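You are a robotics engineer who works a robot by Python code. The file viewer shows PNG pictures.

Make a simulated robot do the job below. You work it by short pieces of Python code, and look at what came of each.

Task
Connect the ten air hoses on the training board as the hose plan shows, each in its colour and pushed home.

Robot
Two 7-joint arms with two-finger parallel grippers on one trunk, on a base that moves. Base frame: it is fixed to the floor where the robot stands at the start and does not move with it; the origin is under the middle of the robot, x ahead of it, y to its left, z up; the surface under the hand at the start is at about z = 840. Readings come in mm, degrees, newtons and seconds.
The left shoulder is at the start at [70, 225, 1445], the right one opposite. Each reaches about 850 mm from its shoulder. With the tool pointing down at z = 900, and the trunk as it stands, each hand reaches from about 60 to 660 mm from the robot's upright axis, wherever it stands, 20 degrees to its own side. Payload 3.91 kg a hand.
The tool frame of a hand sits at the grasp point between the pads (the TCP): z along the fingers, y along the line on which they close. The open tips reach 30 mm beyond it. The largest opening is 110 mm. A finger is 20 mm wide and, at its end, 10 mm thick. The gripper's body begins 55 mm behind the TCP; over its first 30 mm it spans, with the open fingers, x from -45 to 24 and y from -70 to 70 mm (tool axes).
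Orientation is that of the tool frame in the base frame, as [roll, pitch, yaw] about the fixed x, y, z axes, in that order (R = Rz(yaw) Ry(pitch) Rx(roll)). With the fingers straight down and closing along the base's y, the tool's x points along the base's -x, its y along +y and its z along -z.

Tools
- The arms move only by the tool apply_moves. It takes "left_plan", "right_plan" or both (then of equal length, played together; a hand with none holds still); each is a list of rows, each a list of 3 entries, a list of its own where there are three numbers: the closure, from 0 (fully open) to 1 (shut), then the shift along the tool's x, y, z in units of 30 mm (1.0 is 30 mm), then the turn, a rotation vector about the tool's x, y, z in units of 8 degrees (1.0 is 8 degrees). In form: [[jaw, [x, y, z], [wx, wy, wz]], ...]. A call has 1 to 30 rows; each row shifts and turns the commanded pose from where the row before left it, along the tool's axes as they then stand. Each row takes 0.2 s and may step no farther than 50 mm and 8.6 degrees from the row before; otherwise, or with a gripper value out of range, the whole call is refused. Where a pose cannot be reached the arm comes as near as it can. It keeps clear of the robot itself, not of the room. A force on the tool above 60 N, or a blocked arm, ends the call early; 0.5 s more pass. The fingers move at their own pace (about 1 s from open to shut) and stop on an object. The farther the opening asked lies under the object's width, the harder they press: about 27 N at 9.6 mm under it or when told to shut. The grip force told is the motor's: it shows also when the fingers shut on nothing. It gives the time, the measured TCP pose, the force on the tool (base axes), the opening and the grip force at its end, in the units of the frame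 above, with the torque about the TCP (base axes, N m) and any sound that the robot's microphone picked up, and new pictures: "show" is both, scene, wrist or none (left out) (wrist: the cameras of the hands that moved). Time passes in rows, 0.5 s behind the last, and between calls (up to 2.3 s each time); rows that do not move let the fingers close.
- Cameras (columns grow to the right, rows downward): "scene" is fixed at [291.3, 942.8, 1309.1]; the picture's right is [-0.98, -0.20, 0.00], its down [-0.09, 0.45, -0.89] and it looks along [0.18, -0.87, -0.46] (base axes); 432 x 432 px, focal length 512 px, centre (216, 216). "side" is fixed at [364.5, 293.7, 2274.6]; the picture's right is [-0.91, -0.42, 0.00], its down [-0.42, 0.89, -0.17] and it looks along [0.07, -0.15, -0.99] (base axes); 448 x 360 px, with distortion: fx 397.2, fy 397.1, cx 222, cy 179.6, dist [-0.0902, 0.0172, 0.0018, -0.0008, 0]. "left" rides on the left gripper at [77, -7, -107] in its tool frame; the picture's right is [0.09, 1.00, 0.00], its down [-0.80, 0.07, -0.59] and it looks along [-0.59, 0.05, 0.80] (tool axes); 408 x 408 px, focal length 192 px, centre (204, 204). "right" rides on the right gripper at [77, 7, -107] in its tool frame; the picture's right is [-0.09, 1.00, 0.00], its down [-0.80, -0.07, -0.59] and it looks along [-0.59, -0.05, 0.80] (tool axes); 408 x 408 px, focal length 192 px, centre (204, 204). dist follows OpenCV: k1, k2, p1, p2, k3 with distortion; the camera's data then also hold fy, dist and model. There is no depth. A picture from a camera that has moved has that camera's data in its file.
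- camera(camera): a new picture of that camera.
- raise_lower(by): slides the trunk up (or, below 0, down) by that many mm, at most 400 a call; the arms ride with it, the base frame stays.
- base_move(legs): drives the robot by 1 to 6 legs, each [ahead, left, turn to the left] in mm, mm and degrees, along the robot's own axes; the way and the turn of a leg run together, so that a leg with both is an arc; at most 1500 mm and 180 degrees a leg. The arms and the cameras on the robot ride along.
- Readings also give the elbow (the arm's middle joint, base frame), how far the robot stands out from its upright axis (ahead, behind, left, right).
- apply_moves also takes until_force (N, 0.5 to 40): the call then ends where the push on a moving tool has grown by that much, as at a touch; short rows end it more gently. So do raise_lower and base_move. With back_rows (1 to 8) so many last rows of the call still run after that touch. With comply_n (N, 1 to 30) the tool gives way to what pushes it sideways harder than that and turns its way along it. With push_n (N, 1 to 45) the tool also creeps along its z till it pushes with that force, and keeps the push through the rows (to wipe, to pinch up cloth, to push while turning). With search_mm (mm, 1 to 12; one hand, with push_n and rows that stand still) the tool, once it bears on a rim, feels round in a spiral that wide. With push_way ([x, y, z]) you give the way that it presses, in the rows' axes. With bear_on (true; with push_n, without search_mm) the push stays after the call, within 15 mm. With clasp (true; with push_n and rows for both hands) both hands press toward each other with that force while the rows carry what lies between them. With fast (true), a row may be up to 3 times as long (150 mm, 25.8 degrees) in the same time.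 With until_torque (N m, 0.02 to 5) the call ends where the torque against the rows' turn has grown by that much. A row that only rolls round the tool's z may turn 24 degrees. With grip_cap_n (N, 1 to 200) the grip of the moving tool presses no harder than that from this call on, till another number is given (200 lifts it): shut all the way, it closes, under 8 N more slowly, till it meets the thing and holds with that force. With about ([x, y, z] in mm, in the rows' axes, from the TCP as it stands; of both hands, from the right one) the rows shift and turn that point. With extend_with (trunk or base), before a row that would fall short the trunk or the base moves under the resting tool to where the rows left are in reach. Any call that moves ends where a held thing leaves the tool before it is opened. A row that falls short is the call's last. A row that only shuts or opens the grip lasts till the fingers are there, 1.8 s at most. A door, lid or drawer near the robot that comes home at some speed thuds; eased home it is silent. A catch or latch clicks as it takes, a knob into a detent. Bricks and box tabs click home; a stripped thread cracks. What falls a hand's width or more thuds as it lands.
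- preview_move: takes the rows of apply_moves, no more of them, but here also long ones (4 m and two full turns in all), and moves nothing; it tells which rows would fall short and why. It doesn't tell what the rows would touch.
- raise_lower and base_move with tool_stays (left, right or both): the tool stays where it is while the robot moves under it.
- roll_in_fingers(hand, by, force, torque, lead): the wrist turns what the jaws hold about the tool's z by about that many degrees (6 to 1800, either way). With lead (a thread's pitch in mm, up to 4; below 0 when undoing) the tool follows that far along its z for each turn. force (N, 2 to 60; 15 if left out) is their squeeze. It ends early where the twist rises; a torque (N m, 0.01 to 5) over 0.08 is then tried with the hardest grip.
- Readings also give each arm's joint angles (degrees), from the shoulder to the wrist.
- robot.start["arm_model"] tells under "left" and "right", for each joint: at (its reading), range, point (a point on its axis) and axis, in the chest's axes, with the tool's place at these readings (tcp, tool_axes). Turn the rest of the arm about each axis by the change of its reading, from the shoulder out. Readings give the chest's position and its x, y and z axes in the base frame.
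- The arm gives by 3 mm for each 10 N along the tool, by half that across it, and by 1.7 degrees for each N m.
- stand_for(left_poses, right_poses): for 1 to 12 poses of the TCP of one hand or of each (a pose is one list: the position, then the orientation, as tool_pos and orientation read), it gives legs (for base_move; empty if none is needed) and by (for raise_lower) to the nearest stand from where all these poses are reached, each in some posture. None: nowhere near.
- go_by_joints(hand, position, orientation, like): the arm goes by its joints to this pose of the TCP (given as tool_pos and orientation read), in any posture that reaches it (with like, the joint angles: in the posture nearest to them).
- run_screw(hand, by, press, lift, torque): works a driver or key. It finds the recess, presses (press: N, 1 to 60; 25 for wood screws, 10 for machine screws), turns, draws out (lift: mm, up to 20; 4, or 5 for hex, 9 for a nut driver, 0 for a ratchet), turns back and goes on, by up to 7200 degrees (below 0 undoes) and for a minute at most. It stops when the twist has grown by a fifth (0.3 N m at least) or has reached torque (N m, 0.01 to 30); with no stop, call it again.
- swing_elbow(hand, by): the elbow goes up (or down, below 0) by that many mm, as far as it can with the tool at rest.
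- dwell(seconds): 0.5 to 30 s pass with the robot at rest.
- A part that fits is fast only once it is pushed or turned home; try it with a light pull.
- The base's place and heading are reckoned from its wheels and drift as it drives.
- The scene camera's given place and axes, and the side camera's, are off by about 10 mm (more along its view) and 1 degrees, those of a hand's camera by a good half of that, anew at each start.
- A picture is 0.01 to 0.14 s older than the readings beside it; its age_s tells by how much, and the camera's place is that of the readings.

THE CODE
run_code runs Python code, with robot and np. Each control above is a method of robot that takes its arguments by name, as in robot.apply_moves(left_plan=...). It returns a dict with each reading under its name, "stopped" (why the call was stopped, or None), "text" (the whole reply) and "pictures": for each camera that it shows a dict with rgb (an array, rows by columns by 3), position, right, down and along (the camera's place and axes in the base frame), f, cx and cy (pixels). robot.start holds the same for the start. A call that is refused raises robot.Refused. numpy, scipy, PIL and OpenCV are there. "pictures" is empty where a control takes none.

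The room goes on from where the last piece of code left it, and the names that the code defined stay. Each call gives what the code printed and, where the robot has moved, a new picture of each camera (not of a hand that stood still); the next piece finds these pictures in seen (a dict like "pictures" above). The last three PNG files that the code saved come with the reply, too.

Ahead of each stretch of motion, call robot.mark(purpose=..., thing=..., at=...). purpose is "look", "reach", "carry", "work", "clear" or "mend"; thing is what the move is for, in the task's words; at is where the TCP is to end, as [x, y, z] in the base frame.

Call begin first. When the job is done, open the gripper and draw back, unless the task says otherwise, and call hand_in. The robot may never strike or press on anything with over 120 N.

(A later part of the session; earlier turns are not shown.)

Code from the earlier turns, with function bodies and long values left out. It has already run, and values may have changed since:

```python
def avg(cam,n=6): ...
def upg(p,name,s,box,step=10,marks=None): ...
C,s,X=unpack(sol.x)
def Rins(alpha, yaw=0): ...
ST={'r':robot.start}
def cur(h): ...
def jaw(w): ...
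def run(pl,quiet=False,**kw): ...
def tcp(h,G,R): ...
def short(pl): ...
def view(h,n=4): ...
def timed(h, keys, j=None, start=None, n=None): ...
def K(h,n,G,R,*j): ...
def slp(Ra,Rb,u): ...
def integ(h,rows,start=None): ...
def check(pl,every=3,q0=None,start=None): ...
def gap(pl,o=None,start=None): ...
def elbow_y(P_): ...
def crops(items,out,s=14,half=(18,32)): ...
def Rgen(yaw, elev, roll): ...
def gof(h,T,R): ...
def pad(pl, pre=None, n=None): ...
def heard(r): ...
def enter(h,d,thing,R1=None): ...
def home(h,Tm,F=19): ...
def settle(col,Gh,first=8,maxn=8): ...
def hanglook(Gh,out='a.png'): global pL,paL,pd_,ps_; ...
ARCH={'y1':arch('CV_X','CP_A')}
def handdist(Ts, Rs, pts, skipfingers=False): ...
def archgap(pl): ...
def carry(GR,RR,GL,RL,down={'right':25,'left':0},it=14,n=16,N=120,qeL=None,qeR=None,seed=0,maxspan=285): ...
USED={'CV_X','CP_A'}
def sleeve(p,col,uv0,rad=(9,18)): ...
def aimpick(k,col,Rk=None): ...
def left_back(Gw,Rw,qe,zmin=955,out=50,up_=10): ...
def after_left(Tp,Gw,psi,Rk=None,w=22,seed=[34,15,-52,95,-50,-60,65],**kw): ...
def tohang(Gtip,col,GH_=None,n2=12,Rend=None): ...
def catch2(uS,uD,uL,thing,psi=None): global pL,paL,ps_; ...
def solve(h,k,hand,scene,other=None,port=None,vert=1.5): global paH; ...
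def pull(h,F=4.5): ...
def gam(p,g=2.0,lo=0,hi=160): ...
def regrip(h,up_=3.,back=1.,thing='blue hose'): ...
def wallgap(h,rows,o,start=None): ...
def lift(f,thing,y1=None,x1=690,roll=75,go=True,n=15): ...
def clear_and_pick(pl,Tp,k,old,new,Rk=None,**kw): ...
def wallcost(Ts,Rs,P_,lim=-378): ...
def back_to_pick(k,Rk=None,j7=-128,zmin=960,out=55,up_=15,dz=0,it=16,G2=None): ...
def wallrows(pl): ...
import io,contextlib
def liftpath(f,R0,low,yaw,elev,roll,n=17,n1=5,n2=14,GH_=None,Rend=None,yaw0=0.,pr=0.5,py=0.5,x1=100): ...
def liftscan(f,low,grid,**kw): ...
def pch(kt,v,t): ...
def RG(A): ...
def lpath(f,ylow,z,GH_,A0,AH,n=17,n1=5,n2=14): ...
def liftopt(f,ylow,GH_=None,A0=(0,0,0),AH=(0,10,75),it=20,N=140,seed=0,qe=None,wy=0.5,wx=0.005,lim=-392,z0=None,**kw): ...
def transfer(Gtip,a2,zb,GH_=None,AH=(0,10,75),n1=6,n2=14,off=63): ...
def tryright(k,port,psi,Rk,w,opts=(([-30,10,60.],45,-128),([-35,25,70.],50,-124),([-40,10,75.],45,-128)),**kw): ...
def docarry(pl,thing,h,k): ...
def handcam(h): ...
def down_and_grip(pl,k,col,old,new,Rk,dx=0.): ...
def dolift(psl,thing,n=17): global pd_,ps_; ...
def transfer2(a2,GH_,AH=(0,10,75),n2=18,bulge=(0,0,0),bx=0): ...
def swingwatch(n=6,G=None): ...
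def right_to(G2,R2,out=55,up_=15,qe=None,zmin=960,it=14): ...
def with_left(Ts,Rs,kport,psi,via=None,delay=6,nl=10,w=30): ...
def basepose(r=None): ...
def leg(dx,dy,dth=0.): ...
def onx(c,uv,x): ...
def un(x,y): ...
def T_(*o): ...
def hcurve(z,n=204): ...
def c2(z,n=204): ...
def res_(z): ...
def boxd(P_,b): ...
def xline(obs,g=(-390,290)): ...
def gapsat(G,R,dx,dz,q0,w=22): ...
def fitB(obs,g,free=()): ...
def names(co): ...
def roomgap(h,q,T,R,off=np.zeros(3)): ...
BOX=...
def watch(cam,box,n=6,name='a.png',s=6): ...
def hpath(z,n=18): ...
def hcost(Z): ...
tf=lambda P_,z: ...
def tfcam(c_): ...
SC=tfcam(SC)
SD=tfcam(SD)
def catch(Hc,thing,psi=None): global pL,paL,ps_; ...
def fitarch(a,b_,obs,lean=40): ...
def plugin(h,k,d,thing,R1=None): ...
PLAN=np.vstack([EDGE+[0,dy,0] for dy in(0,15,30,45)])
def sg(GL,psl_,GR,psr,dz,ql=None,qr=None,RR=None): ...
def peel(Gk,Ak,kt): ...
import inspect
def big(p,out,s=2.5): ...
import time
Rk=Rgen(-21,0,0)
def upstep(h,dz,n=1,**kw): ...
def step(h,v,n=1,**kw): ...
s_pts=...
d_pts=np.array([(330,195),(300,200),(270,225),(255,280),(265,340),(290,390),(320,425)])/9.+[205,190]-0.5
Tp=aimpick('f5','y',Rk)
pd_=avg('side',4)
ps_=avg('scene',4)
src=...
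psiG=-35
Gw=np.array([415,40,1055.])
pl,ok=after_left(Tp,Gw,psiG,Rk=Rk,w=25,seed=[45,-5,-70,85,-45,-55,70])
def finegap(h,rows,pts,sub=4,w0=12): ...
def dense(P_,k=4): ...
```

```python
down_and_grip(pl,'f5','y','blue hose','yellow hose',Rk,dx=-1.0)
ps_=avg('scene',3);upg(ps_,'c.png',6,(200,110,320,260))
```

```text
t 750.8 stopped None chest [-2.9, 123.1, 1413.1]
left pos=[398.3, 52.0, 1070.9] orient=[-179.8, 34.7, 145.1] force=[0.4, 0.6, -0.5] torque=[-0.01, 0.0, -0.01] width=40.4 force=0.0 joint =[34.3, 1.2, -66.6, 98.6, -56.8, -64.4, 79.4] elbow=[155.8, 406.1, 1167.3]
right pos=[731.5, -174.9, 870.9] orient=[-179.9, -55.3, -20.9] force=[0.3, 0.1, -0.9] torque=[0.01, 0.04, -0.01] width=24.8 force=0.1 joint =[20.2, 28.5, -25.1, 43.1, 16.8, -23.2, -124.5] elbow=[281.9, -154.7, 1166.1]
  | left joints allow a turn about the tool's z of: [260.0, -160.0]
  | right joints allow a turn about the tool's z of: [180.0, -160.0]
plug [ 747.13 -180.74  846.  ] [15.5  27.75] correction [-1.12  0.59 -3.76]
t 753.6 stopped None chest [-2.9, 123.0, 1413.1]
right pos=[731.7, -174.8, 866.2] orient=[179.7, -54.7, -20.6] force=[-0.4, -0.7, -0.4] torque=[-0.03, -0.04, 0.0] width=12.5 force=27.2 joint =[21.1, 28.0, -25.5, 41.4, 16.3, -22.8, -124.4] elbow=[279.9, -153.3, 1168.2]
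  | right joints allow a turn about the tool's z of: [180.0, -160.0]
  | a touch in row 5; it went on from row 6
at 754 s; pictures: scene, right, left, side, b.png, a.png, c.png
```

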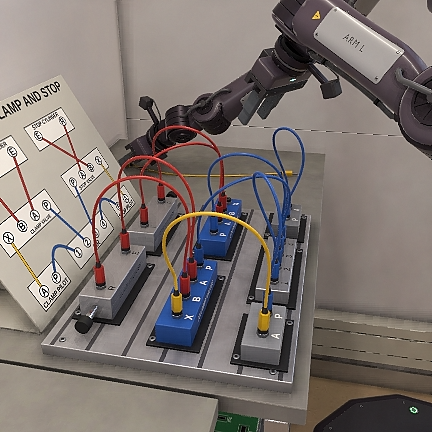

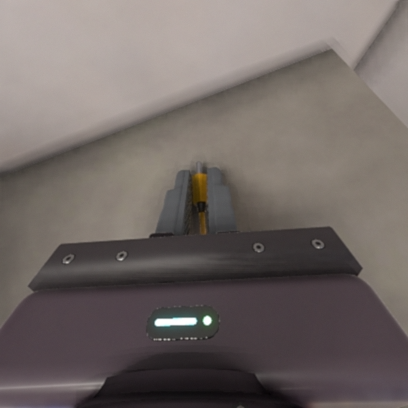

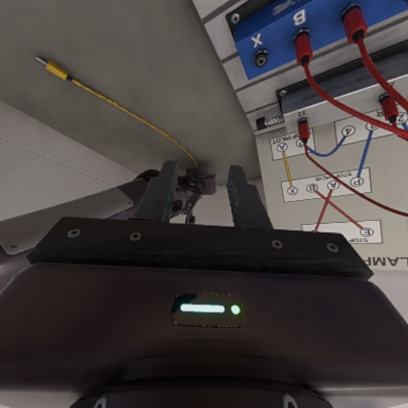

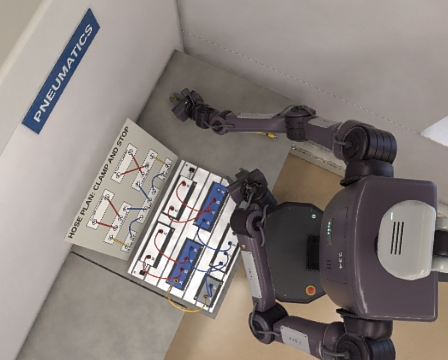

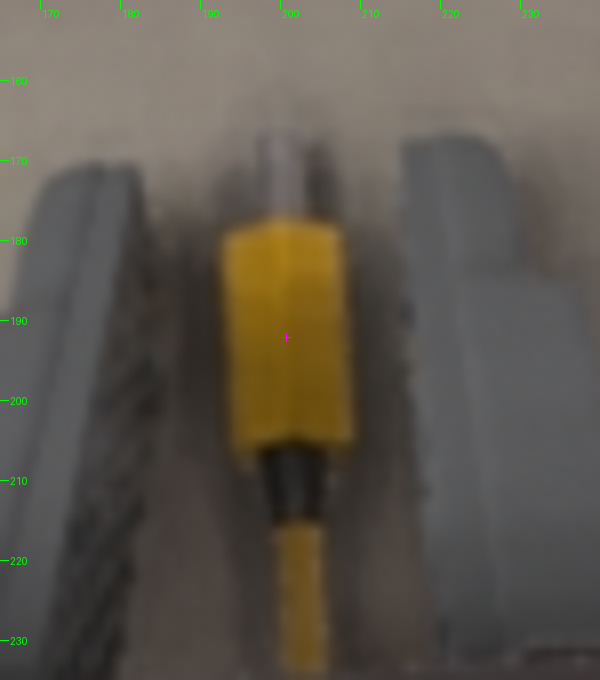

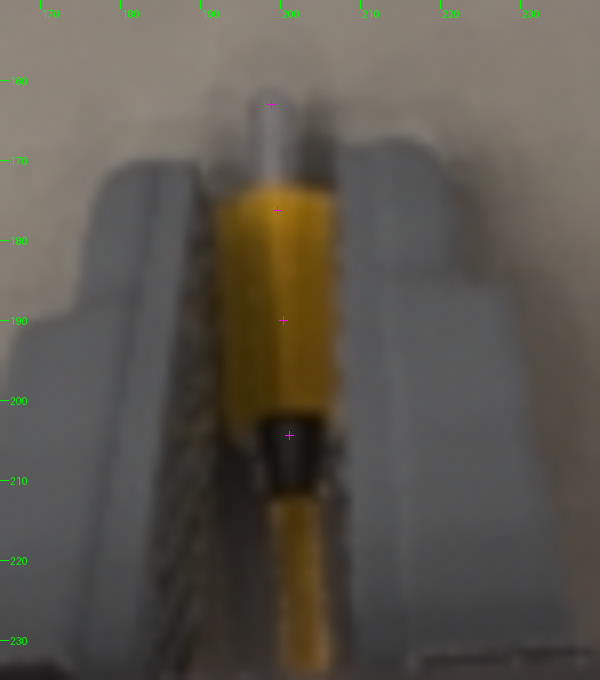

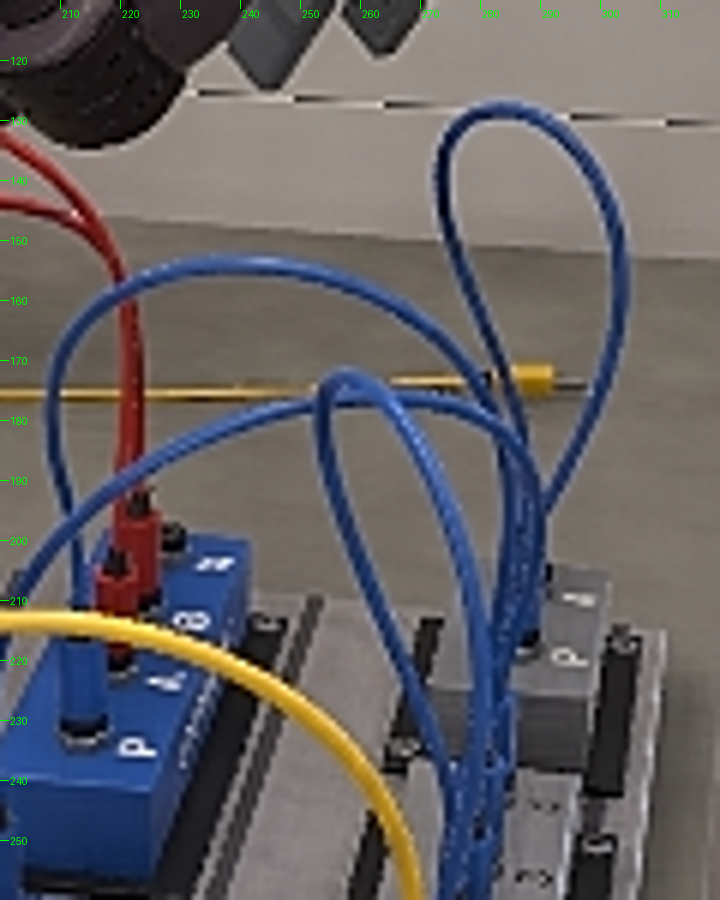

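```python
f=gof('right',*cur('right'));print(f)
kt=[0,3,7,10,13,17,21,24,28]
Gk=[f,[745,-176,890],[738,-160,1000],[724,-140,1095],[700,-122,1150],[650,-104,1200],[600,-90,1227],[578,-84,1252],[576,-80,1298]]
Ak=[[-21,0,0],[-20,0,2],[-15,2,20],[-10,4,36],[-6,6,52],[-2,9,71],[0,10,85],[0,10,90],[0,10,90]]
pl=peel(Gk,Ak,kt)
```

```text
[ 747.4  -180.85  844.97]
right end q [-27.  23.  46. 125. -37.  12. -51.] min margin [ 38.  44. 101.  19.  47.  84.  48.] err 0.0 elbow y min -272 z min 1162 end elbow [  72. -226. 1164.]
steps 33.6 5.8 gap 106 elbow -346.0 wall -334.0
plan board [109, 109, 111, 110, 112, 116, 124, 135, 149, 155, 155, 157, 161, 168, 178, 187, 195, 202, 211, 220, 229, 238, 248, 256, 263, 269, 278, 285, 288]
(28, 'every row is in reach')
at 754 s; pictures: scene, side
```

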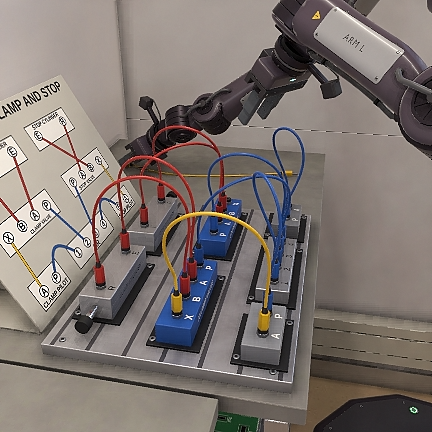

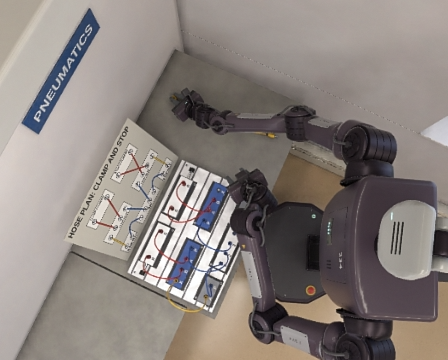

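```python
GH_=np.array([576,-32,1368.])
robot.mark(purpose='carry',thing='yellow hose',at=list(tcp('right',GH_,Rgen(0,10,90))))
r=run(pl,quiet=True);print(r['stopped'],heard(r),cur('right')[0],r['right_gripper_width'])
if not r['stopped']:
    pl=transfer2(np.array([0,10,90.]),GH_,(0,10,90),n2=12);pv=short(pl);print(pv)
    if 'every row' in pv[1]: r=run(pl)
Gh=np.array([511.,-32,1024]);hanglook(Gh)
```

```text
None [] [ 557.1 -100.5 1294.9] 12.5
right end q [-20.  28.  44. 134. -37.  -1. -41.] min margin [ 39.  46. 101.  10.  47. 103. 121.] err 0.0 elbow y min -236 z min 1163 end elbow [ 108. -236. 1164.]
gap 188 elbow -311.0 wall -298.0
(12, 'every row is in reach')
t 763.2 stopped None chest [-4.4, 124.3, 1412.1]
right pos=[559.6, -53.7, 1365.5] orient=[-81.8, -5.8, -55.6] force=[0.5, 0.6, 0.5] torque=[-0.02, 0.03, 0.0] width=12.5 force=27.4 joint =[-20.5, 28.1, 43.4, 133.7, -36.4, -0.9, -40.9] elbow=[105.4, -236.8, 1165.0]
  | right joints allow a turn about the tool's z of: [220.0, -140.0]
at 765 s; pictures: scene, right, side, a.png
```

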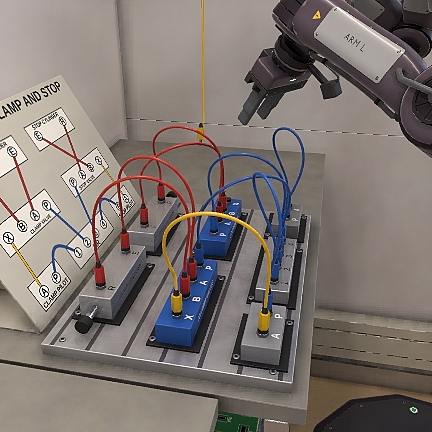

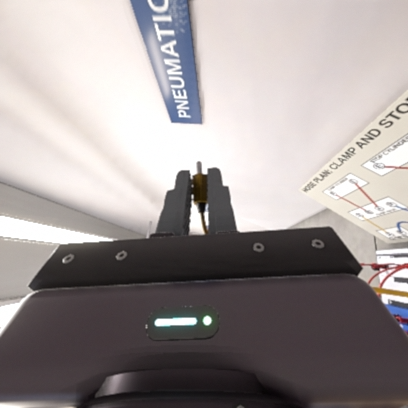

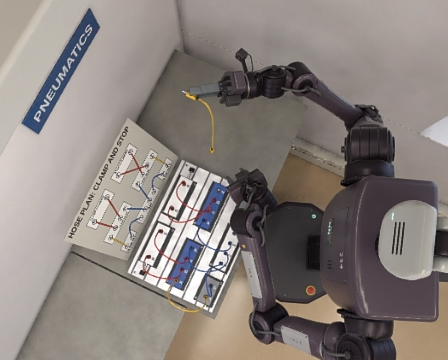

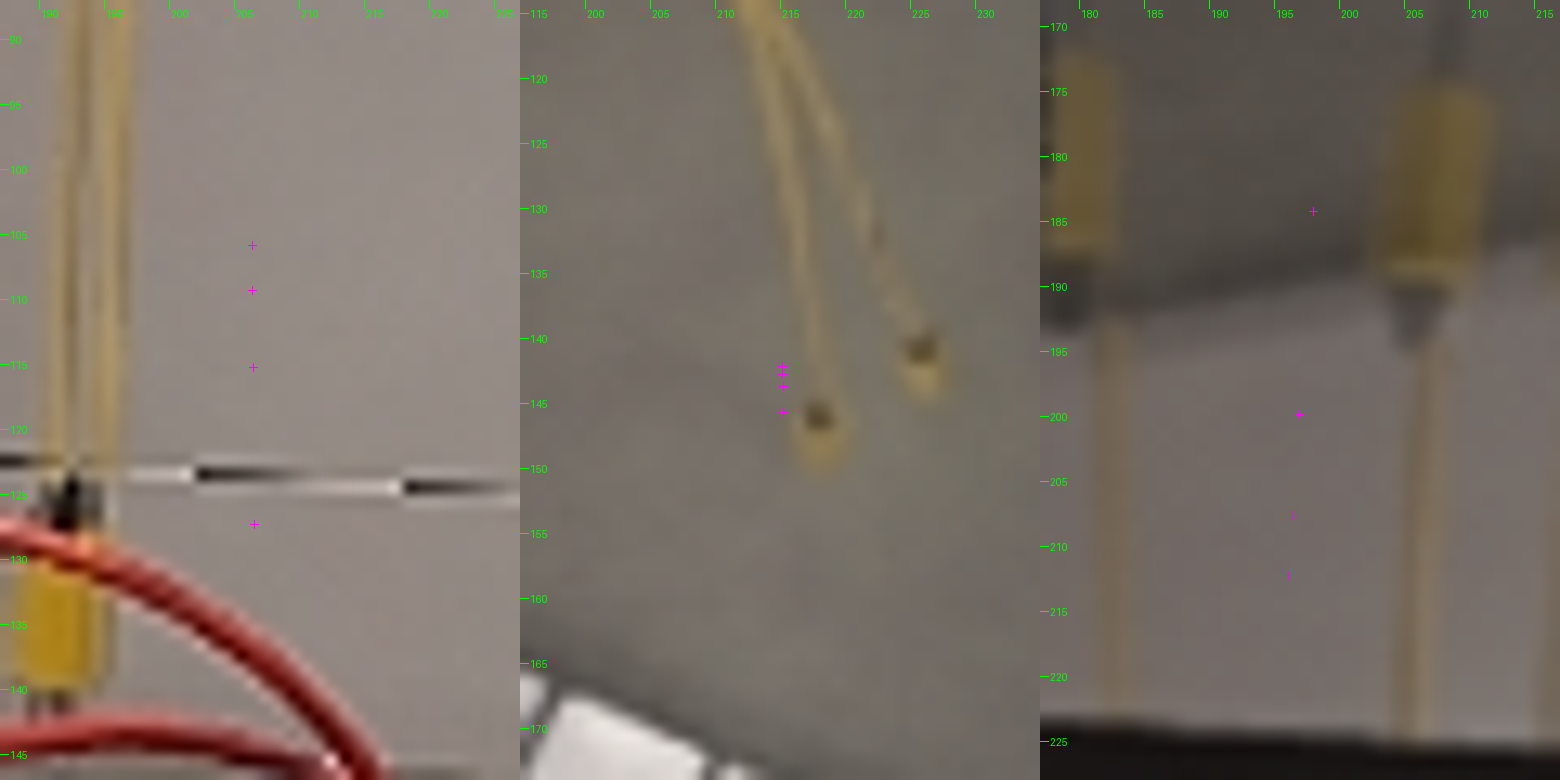

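```python
Gh=np.array([511.,-32,998]);settle('y',Gh,first=14,maxn=8);hanglook(Gh)
```

```text
t 781.6 motion 2.5
at 782 s; pictures: scene, side, a.png
```

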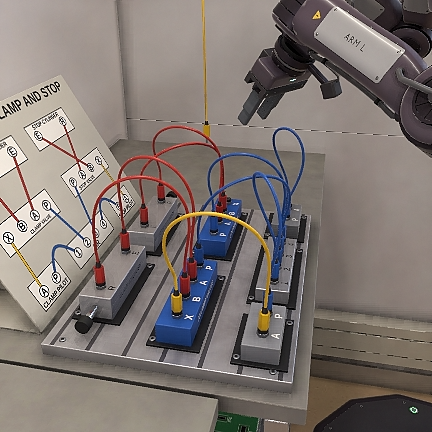

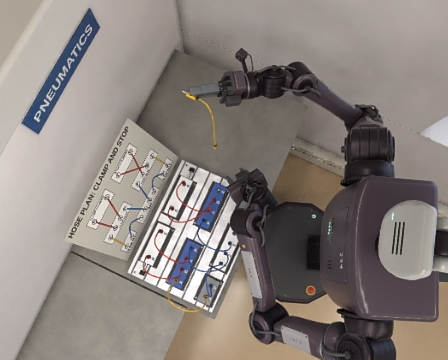

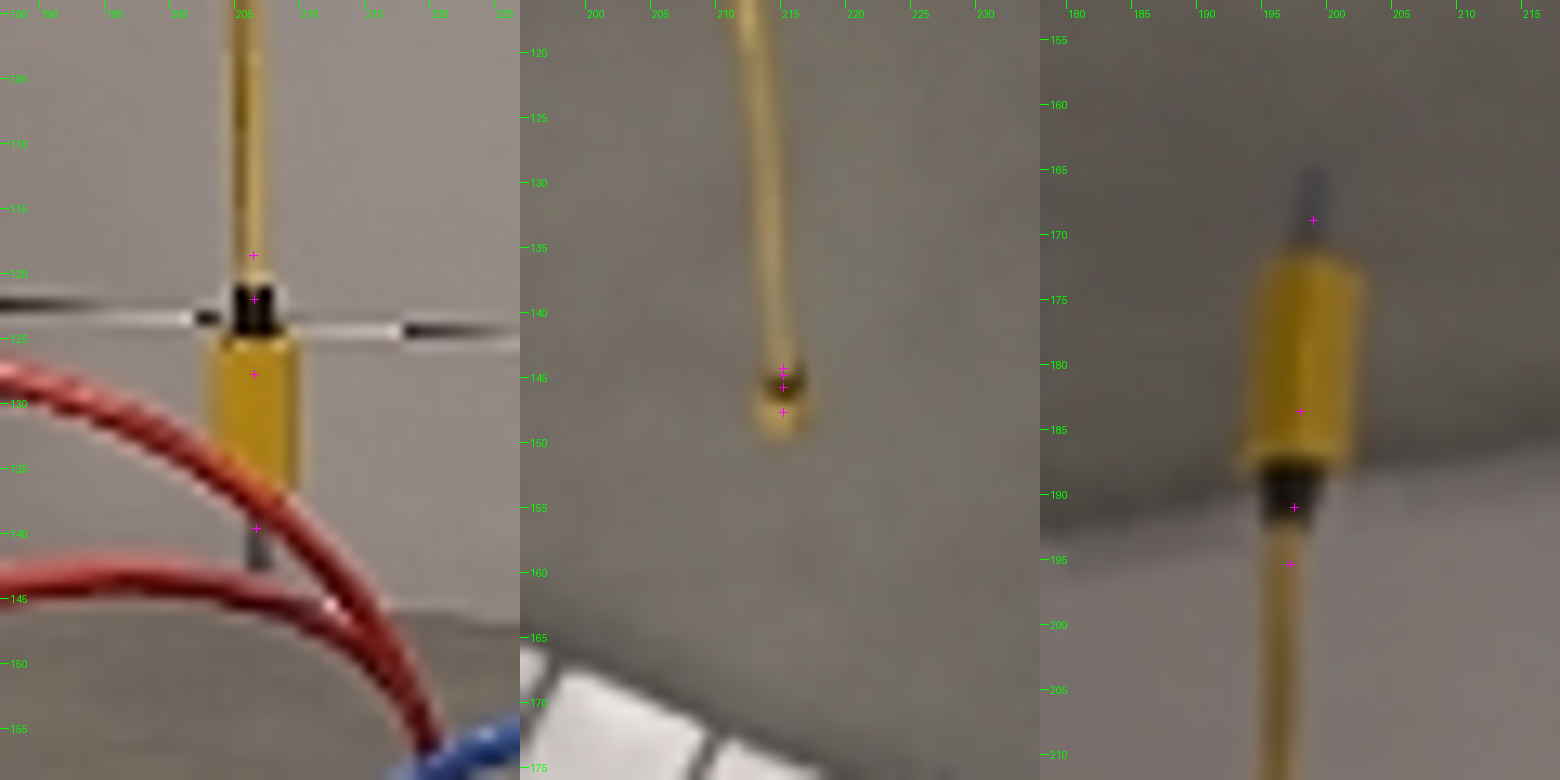

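```python
catch2((206.6,130.7),(215.1,147.0),(197.8,180.4),'yellow hose',-35)
```

```text
plug [511.07 -32.66 992.11] [ 0.2 -0.6  0.4 -1.5  0.5 -0.5] reading - sight [ 1.63  0.14 -0.03]
left end q [ 46. -16. -77.  61. -34. -47.  65.] min margin [103.   7.  70.  49.  32.  53.  95.] err 0.0 elbow y min 329 z min 1176 end elbow [ 211.  329. 1218.]
131 (9, 'every row is in reach')
left to arches [68, 56, 47, 51, 58, 66, 72, 75, 75] tip 112
t 785.1 stopped None chest [-3.5, 123.1, 1413.5]
left pos=[497.0, -21.0, 1011.3] orient=[180.0, 34.9, 145.0] force=[-0.3, 0.9, 1.1] torque=[0.0, -0.02, 0.01] width=12.5 force=27.0 joint =[57.0, -17.1, -89.7, 59.8, -39.2, -37.3, 85.3] elbow=[243.2, 333.2, 1260.5]
  | left joints allow a turn about the tool's z of: [20.0, -10.0]
plug in hand by sight [-7.13  0.54 25.76]
at 785 s; pictures: scene, left, side, a.png
```

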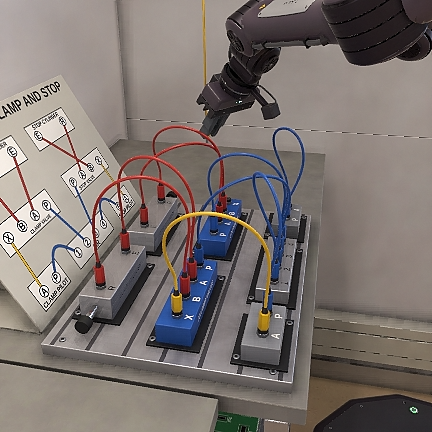

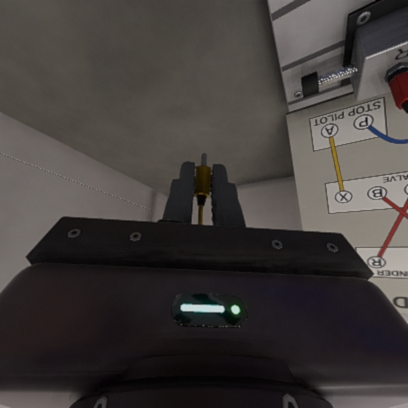

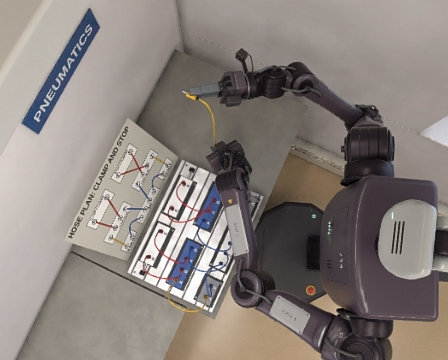

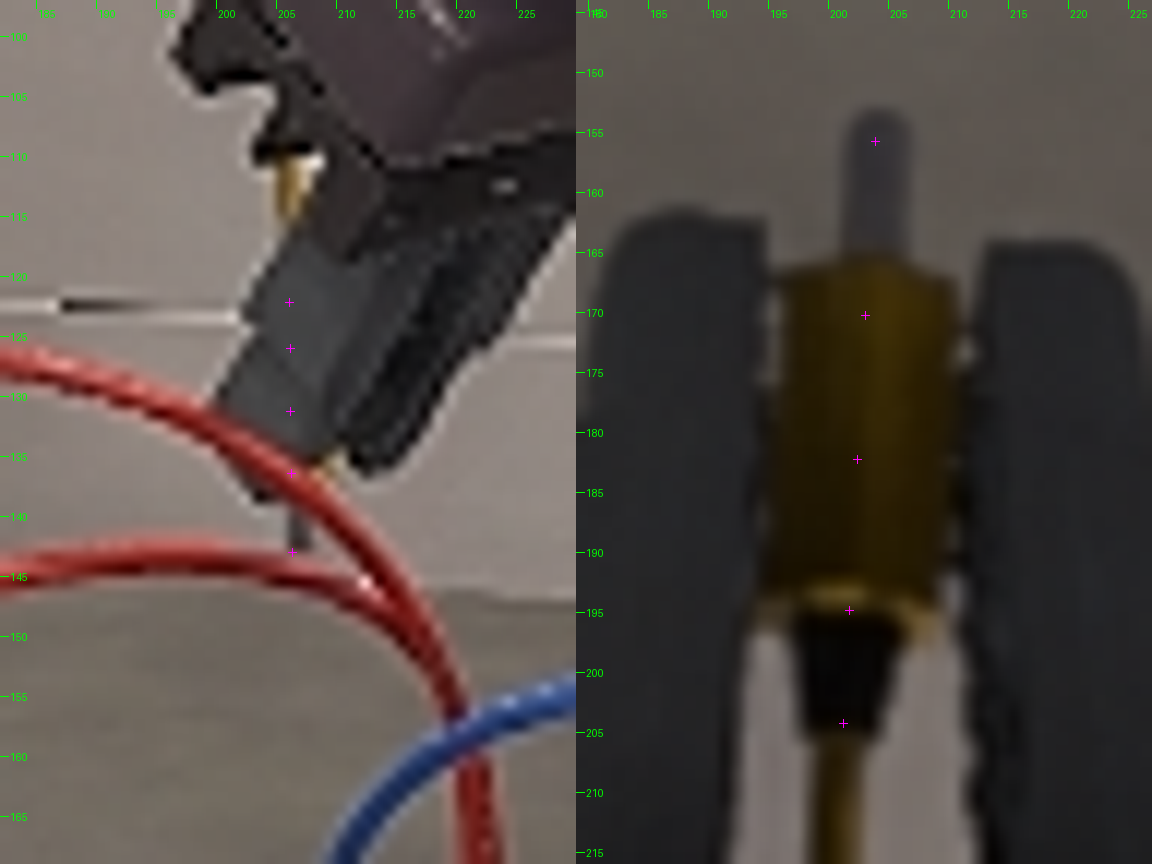

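```python
t0=time.time()
pl=carry(X['SV_X']+[0,0,46],Rins(35,76),np.array([305,80,968.]),Rins(35,4),it=18,N=150)
print(time.time()-t0)
for h in('left','right'):
    for k in ('b4','r3','r4'): print(h,k,finegap(h,pl[h+'_plan'],dense(ARCH[k])))
```

```text
cost 154.0 [ 62. -21. -74.  -2.   7.   5.  72.  -5.  70.   4. -14.  -1.  -4.  -6.  21.  -3.  -1.   2. -28.   8.  -6.  -0.  -3.   3.]
right [[578, -29, 1340], [579, -11, 1246], [559, 20, 1164], [515, 54, 1085], [462, 81, 997], [447, 87, 947]]
left [[502, -28, 994], [454, -5, 994], [393, 27, 985], [343, 56, 974], [311, 76, 969], [305, 80, 968]]
right end q [-12.  30.   2. 106. -68. -31.  24.] min margin [ 42.  51. 104.  10.  11.  84. 132.] err 0.0 elbow y min -251 z min 1155 end elbow [ 149. -221. 1155.]
left end q [ 36.   5. -99. 103. -31. -90. 118.] min margin [102.   7.  48.  41.  45.  25.  54.] err 0.0 elbow y min 336 z min 1170 end elbow [ 150.  419. 1170.]
hose span (of 325) [321, 283, 240, 219, 206, 188, 161, 145, 144]
gap [125, 119, 114, 112, 115, 113, 111, 110, 108, 104, 98, 91, 83, 77, 76, 73, 67]
right to arches [285, 273, 256, 236, 209, 181, 154, 128, 104, 85, 74, 66, 67, 46, 39, 34, 33] tip 40
left to arches [75, 73, 71, 71, 76, 62, 47, 42, 46, 49, 45, 40, 36, 35, 36, 37, 37] tip 51
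(17, 'every row is in reach')
35.28274321556091
left b4 [75, 73, 71, 70, 72, 62, 47, 42, 43, 47, 50, 45, 41, 39, 39, 39, 39]
left r3 [93, 94, 86, 77, 75, 76, 84, 91, 99, 102, 107, 114, 122, 129, 135, 138, 139]
left r4 [75, 76, 78, 79, 82, 85, 86, 91, 100, 112, 125, 134, 139, 143, 147, 149, 150]
right b4 [357, 345, 328, 305, 283, 262, 240, 218, 196, 174, 153, 133, 113, 95, 86, 76, 72]
right r3 [348, 336, 317, 294, 272, 251, 230, 210, 186, 156, 127, 97, 69, 47, 39, 34, 33]
right r4 [285, 273, 256, 236, 213, 185, 158, 131, 106, 86, 74, 67, 67, 80, 75, 72, 72]
at 785 s; pictures: scene, side
```

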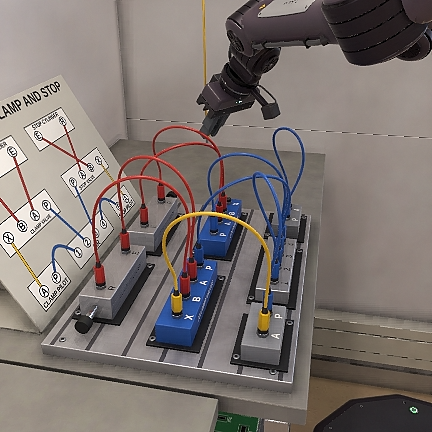

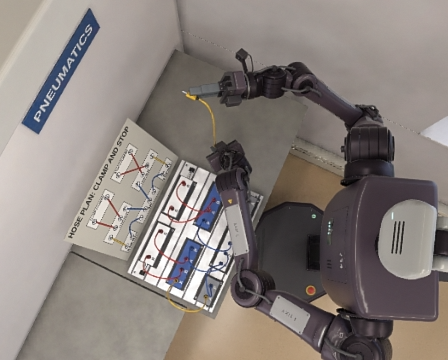

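```python
r=docarry(pl,'yellow hose','right','SV_X')
```

```text
t 789.7 stopped None chest [-5.3, 124.1, 1413.3]
right pos=[441.8, 68.4, 964.3] orient=[179.9, 35.1, -103.9] force=[-0.2, -0.3, 0.2] torque=[-0.03, -0.01, 0.0] width=12.5 force=27.3 joint =[-11.0, 35.7, -2.8, 106.5, -64.0, -26.9, 26.9] elbow=[159.0, -236.9, 1169.9]
left pos=[283.9, 78.1, 986.1] orient=[179.9, 35.1, -176.4] force=[0.0, -0.3, 1.4] torque=[-0.01, 0.0, -0.03] width=12.5 force=27.0 joint =[36.8, 4.8, -99.7, 103.5, -28.4, -89.8, 115.6] elbow=[150.0, 426.0, 1169.9]
  | left joints allow a turn about the tool's z of: [330.0, -140.0]
  | right joints allow a turn about the tool's z of: [150.0, -220.0]
SP_A 0.71 [345.5  96.1] [ 1.6 -0.5] | SV_X 0.79 [198.3 142.6] [0.6 0.1] | 
refined [-0.39 -0.11  0.48 -0.01 -0.08  0.  ] {'SP_A': [-0.1, 0.1], 'SV_X': [0.1, -0.2]}
scene tip,centre,back,boot,port [[227.2, 188.8], [227.3, 176.4], [227.4, 170.3], [227.4, 166.2], [227.6, 198.7]]
right tip,centre,back,boot,port [[199.0, 163.5], [200.4, 190.0], [201.1, 203.7], [201.7, 213.2], [198.4, 142.4]]
left tip,centre,back,boot,port [[197.6, 193.6], [196.6, 208.5], [196.2, 215.9], [195.9, 220.9], [197.8, 181.6]]
at 790 s; pictures: scene, right, left, side, a.png
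```

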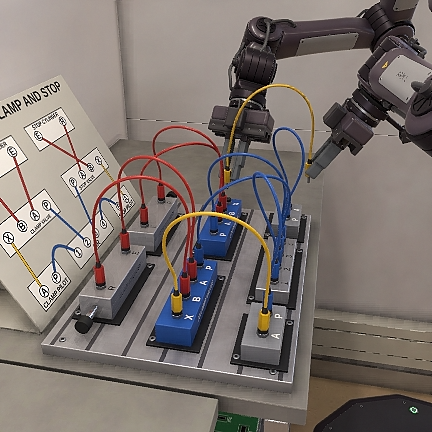

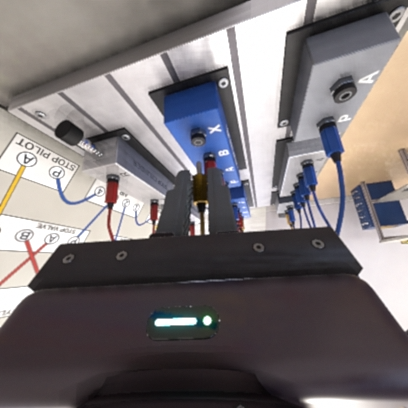

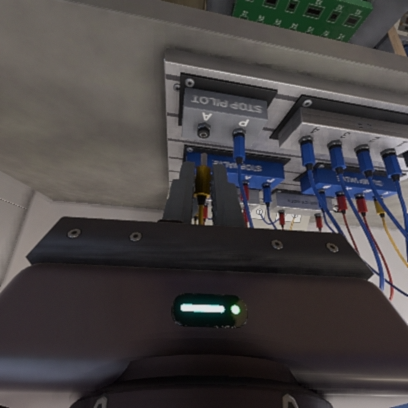

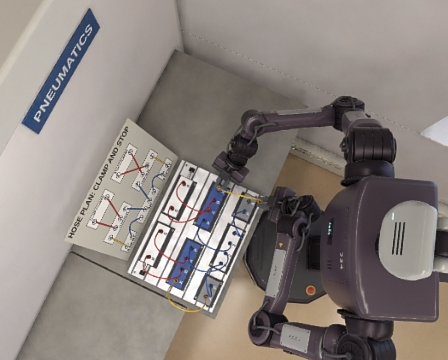

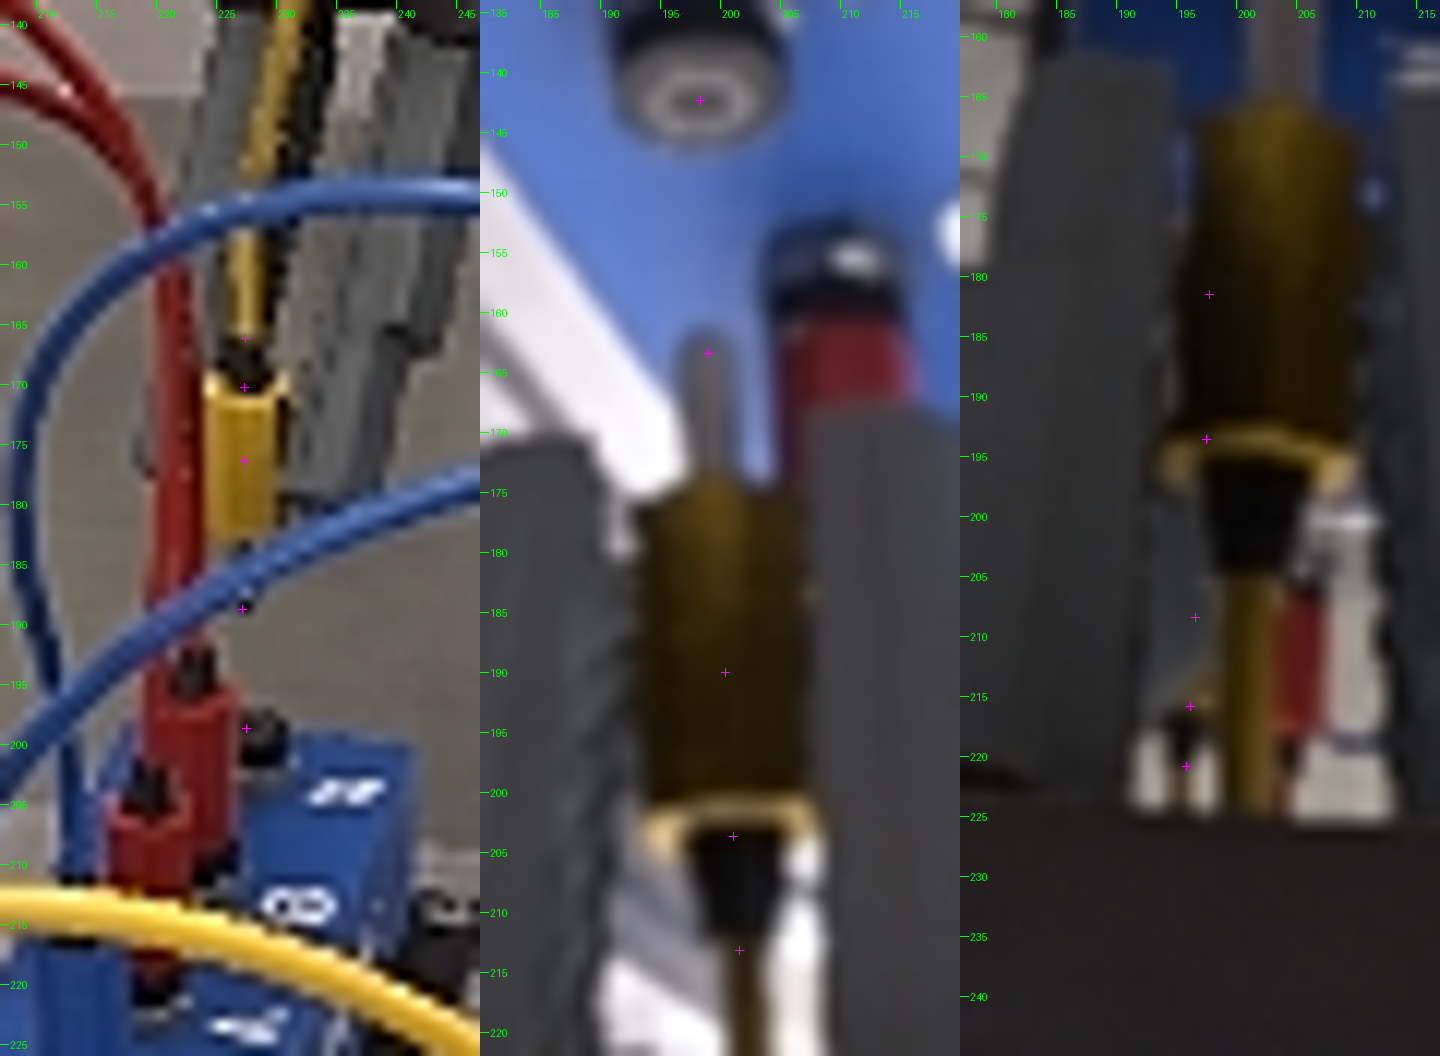

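```python
d=solve('right','SV_X',[(199.0,162.3),(201.0,202.8)],[(227.1,189.0),(227.3,170.3)],[(-12.6,(195.7,216.0))],port=(198.2,142.6))
if np.hypot(d[0],d[1])<3:
    Tm,dep=enter('right',d,'yellow hose');ST['Tm']=Tm;print(cur('right')[0])
    if dep>=5:
        dep,hd,r=home('right',Tm,22);print(cur('right')[0])
p,_=view('right',4);upg(p,'b.png',8,(165,140,240,225))
```

```text
plug in hand [-6.74 26.13 -0.73 -0.06  0.  ] res [-0.3 -0.2 -0.1  1.   0.3  0.3  0.6  0.5  0.1 -0.4]
to mouth [ -0.67  -0.58 -20.24] axis [ 0.    0.01 -1.  ] tool by sight - reading [ 0.65 -1.09 -1.02]
enter: depth 9.5 force [-1.1, -0.6, -2.8] [] stopped in row 10 
[442.3  68.1 934.6]
press: depth 13.3 force [-2.3, -0.5, 1.8] ['heard: snap'] stopped in row 6 (
[443.2  68.  930.8]
at 794 s; pictures: scene, right, side, b.png
```

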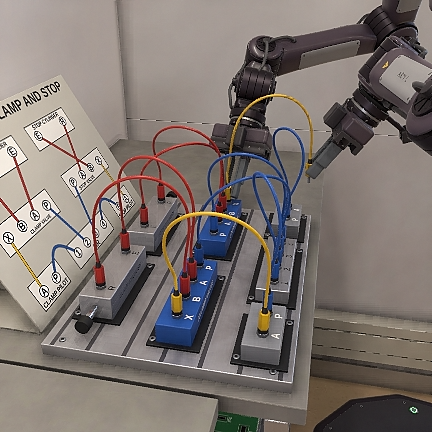

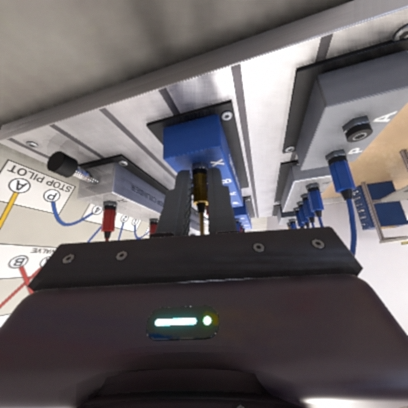

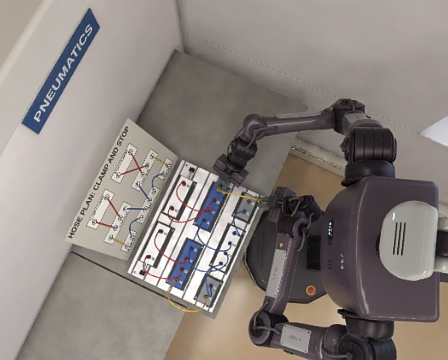

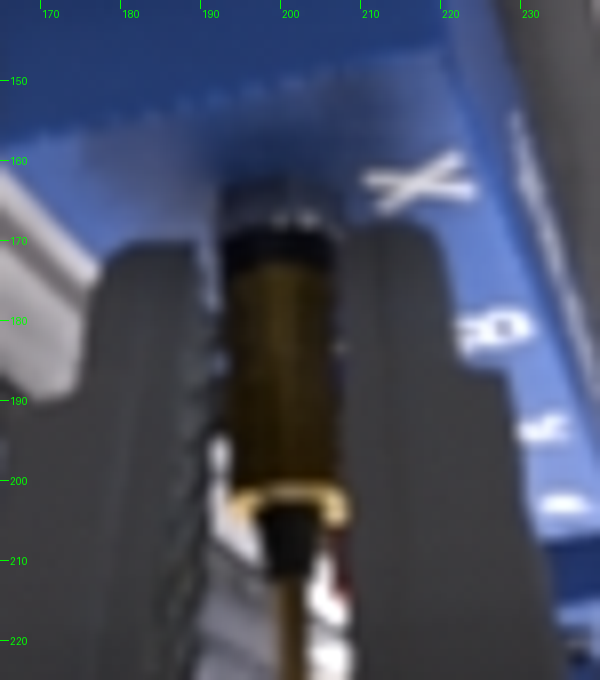

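```python
z0=cur('right')[0][2];r=step('right',[-0.4,0,2.5])
for i in range(7):
    f=r['right_force']
    if f[2]<-9 or cur('right')[0][2]>z0+1.3: break
    r=step('right',[0.15*f[0],0.15*f[1],1.2])
p,_=view('right',4);upg(p,'b.png',8,(165,140,240,225))
```

```text
step [-0.4  0.   2.5] [443.2  68.4 931.1] [-1.0, -0.2, -5.0] [-0.06, 0.03, 0.0] [] 
step [-0.2 -0.   1.2] [443.1  68.5 931.2] [1.5, 0.3, -9.9] [-0.15, -0.01, -0.05] []
at 795 s; pictures: scene, side, b.png
```

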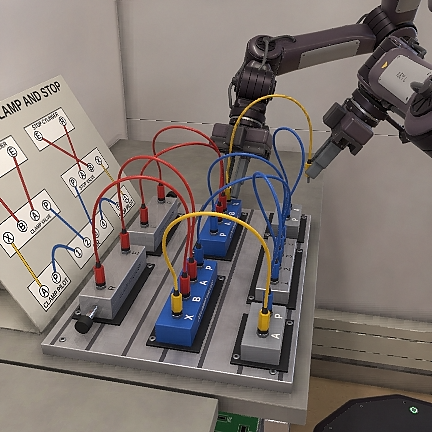

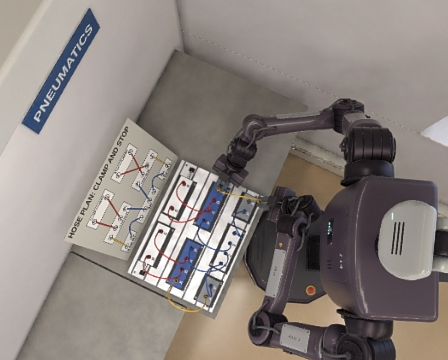

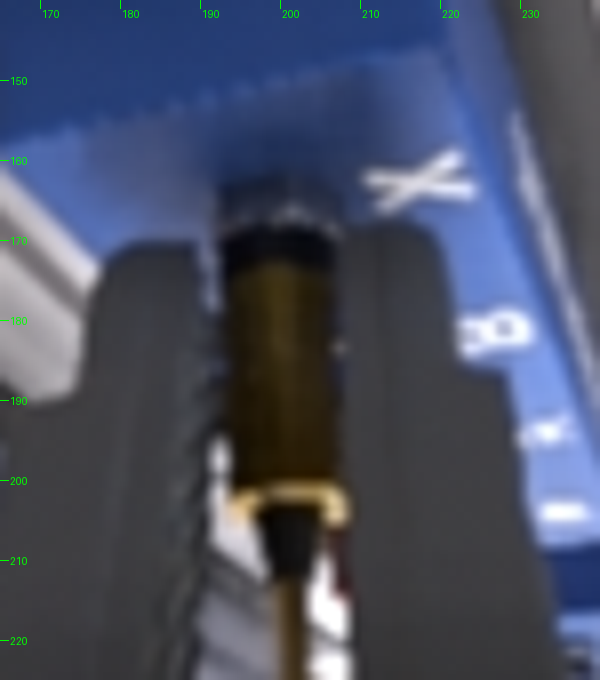

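```python
USED.add('SV_X')
T,R=cur('right');Gr=np.array([480,-110,1040.]);Rr=Rins(35,62)
T1=T-R[:,2]*50+[0,0,12]
plr=timed('right',[(3,T1,R),(10,tcp('right',Gr,Rr),Rr)],j=jaw(22))['right_plan']
for i,r_ in enumerate(plr):
    r_[0]=jaw(22) if i<4 else 0.0
ease=[1.0,[float(x) for x in R.T@np.array([0,0,-2.4])/30],[0,0,0]]
pl={'right_plan':[ease,[jaw(22),[0,0,0],[0,0,0]]]+plr}
Rl=Rins(35,10);G=X['SP_A']
pl.update(timed('left',[K('left',4,np.array([326,81,960.]),slp(cur('left')[1],Rl,.9)),K('left',7,G+[0,0,44],Rl)]));pl=pad(pl,{'left':5})
o=check(pl);print('gap',gap(pl,o),'wall',elbow_y(np.array([x[2] for x in o['right']])).min().round());archgap(pl);print(short(pl))
for h in('left','right'):
    for k in ('b4','r3','r4'): print(h,k,finegap(h,pl[h+'_plan'],dense(ARCH[k])))
print([round(r_[0],2) for r_ in pl['right_plan']],[round(r_[0],2) for r_ in pl['left_plan']])
# insertion pose reach
ex=pl['left_plan']+[[1.0,[float(x) for x in Rl.T@np.array([0,0,-18.])/30],[0,0,0]]]*2
print(robot.preview_move(left_plan=ex)['text'][:300])
```

```text
right end q [-33.  46.  37. 111. -76.  -7.  36.] min margin [ 33.  57. 110.  29.   8.  89. 136.] err 0.0 elbow y min -310 z min 1164 end elbow [ 115. -310. 1237.]
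left end q [  37.    2. -100.   95.  -25.  -87.  118.] min margin [102.  25.  47.  40.  56.  25.  54.] err 0.0 elbow y min 407 z min 1167 end elbow [ 158.  407. 1171.]
hose span (of 325) [154, 148, 138, 151, 197, 247]
gap [55, 55, 58, 68, 70, 70, 76, 91, 113, 137, 158, 169] wall -383.0
right to arches [30, 30, 36, 47, 61, 80, 107, 139, 172, 202, 225, 234] tip 45
left to arches [37, 37, 37, 37, 37, 34, 29, 25, 22, 20, 18, 17] tip 41
(12, 'every row is in reach')
left b4 [40, 40, 40, 40, 40, 37, 33, 29, 26, 24, 22, 22]
left r3 [140, 140, 140, 140, 140, 136, 131, 125, 120, 117, 115, 114]
left r4 [151, 151, 151, 151, 151, 148, 143, 137, 134, 132, 130, 130]
right b4 [63, 63, 65, 73, 88, 100, 81, 109, 140, 172, 199, 219]
right r3 [30, 31, 32, 39, 50, 66, 92, 114, 141, 168, 192, 210]
right r4 [70, 70, 71, 78, 89, 103, 110, 133, 163, 192, 217, 229]
[1.0, 0.8, 0.8, 0.8, 0.8, 0.8, 0.0, 0.0, 0.0, 0.0, 0.0, 0.0] [1.0, 1.0, 1.0, 1.0, 1.0, 1.0, 1.0, 1.0, 1.0, 1.0, 1.0, 1.0]
every row is in reach
at 795 s; pictures: scene, side
```

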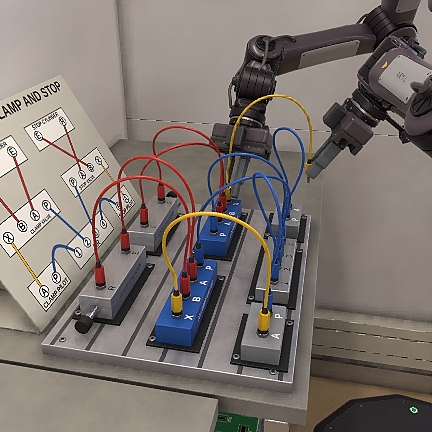

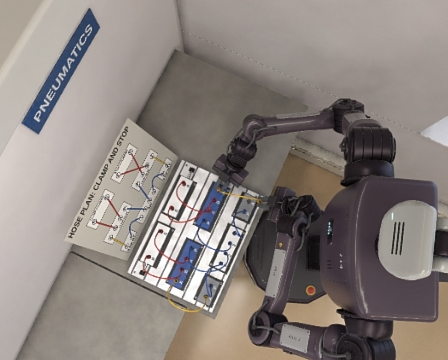

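```python
def mk(Gr,ps):
    Rr=Rins(35,ps)
    plr=timed('right',[(3,T1,R),(10,tcp('right',Gr,Rr),Rr)],j=jaw(22))['right_plan']
    for i,r_ in enumerate(plr): r_[0]=jaw(22) if i<5 else 0.0
    pl={'right_plan':[ease,[jaw(22),[0,0,0],[0,0,0]]]+plr}
    pl.update(timed('left',[K('left',4,np.array([326,81,960.]),slp(cur('left')[1],Rl,.9)),K('left',7,G+[0,0,44],Rl)]));return pad(pl,{'left':5})
for Gr_,ps in [((500,-70,1030),50),((520,-80,1020),45),((500,-60,1020),60),((480,-80,1030),40)]:
    pl_=mk(np.array(Gr_,float),ps)
    with contextlib.redirect_stdout(io.StringIO()): o=check(pl_)
    ps_l=integ('right',pl_['right_plan']);Ts=np.array([p[0] for p in ps_l]);Rs=np.array([p[1] for p in ps_l])
    print(Gr_,ps,'gap',min(gap(pl_,o)),'elbow',elbow_y(np.array([x[2] for x in o['right']])).min().round(),'plan',handdist(Ts,Rs,PLAN).min().round(),max(np.linalg.norm(r_[2])*8 for r_ in pl_['right_plan']).round(1),short(pl_))
```

```text
(500, -70, 1030) 50 gap 55 elbow -366.0 plan 182.0 4.5 (12, 'every row is in reach')
(520, -80, 1020) 45 gap 55 elbow -362.0 plan 182.0 5.4 (12, 'every row is in reach')
(500, -60, 1020) 60 gap 55 elbow -369.0 plan 182.0 2.8 (12, 'every row is in reach')
(480, -80, 1030) 40 gap 55 elbow -361.0 plan 182.0 6.3 (12, 'every row is in reach')
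at 795 s; pictures: scene, side
```

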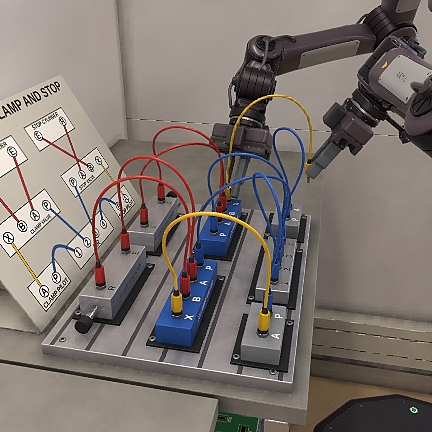

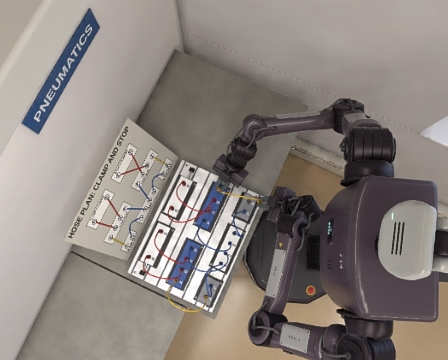

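```python
pl=mk(np.array([505,-75,1030.]),50)
r=docarry(pl,'yellow hose','left','SP_A')
```

```text
t 797.9 stopped None chest [-4.0, 123.1, 1414.1]
right pos=[489.1, -93.0, 1045.1] orient=[179.4, 35.1, -130.3] force=[-0.1, -0.2, 0.3] torque=[-0.02, -0.02, -0.02] width=109.5 force=0.1 joint =[-28.0, 42.4, 29.7, 114.3, -69.5, -18.9, 47.1] elbow=[120.5, -289.8, 1215.1]
left pos=[311.0, 77.3, 961.0] orient=[180.0, 35.2, -169.7] force=[0.3, 0.3, 1.5] torque=[0.0, -0.02, -0.02] width=12.5 force=26.8 joint =[37.2, 1.5, -99.8, 94.7, -24.7, -87.5, 117.5] elbow=[155.7, 406.8, 1172.6]
  | left joints allow a turn about the tool's z of: [150.0, -160.0]
  | right joints allow a turn about the tool's z of: [130.0, -230.0]
SP_A 0.74 [204.3 137.2] [-0.1  0.5] | 
refined [ 0.07 -0.24 -0.08  0.03  0.01  0.  ] {'SP_A': [0.0, -0.1]}
scene tip,centre,back,boot,port [[289.8, 194.6], [290.7, 182.1], [291.2, 176.0], [291.5, 171.9], [288.4, 204.1]]
left tip,centre,back,boot,port [[203.9, 155.8], [202.5, 182.3], [201.7, 196.0], [201.2, 205.5], [204.3, 137.1]]
at 798 s; pictures: scene, right, left, side, a.png
```

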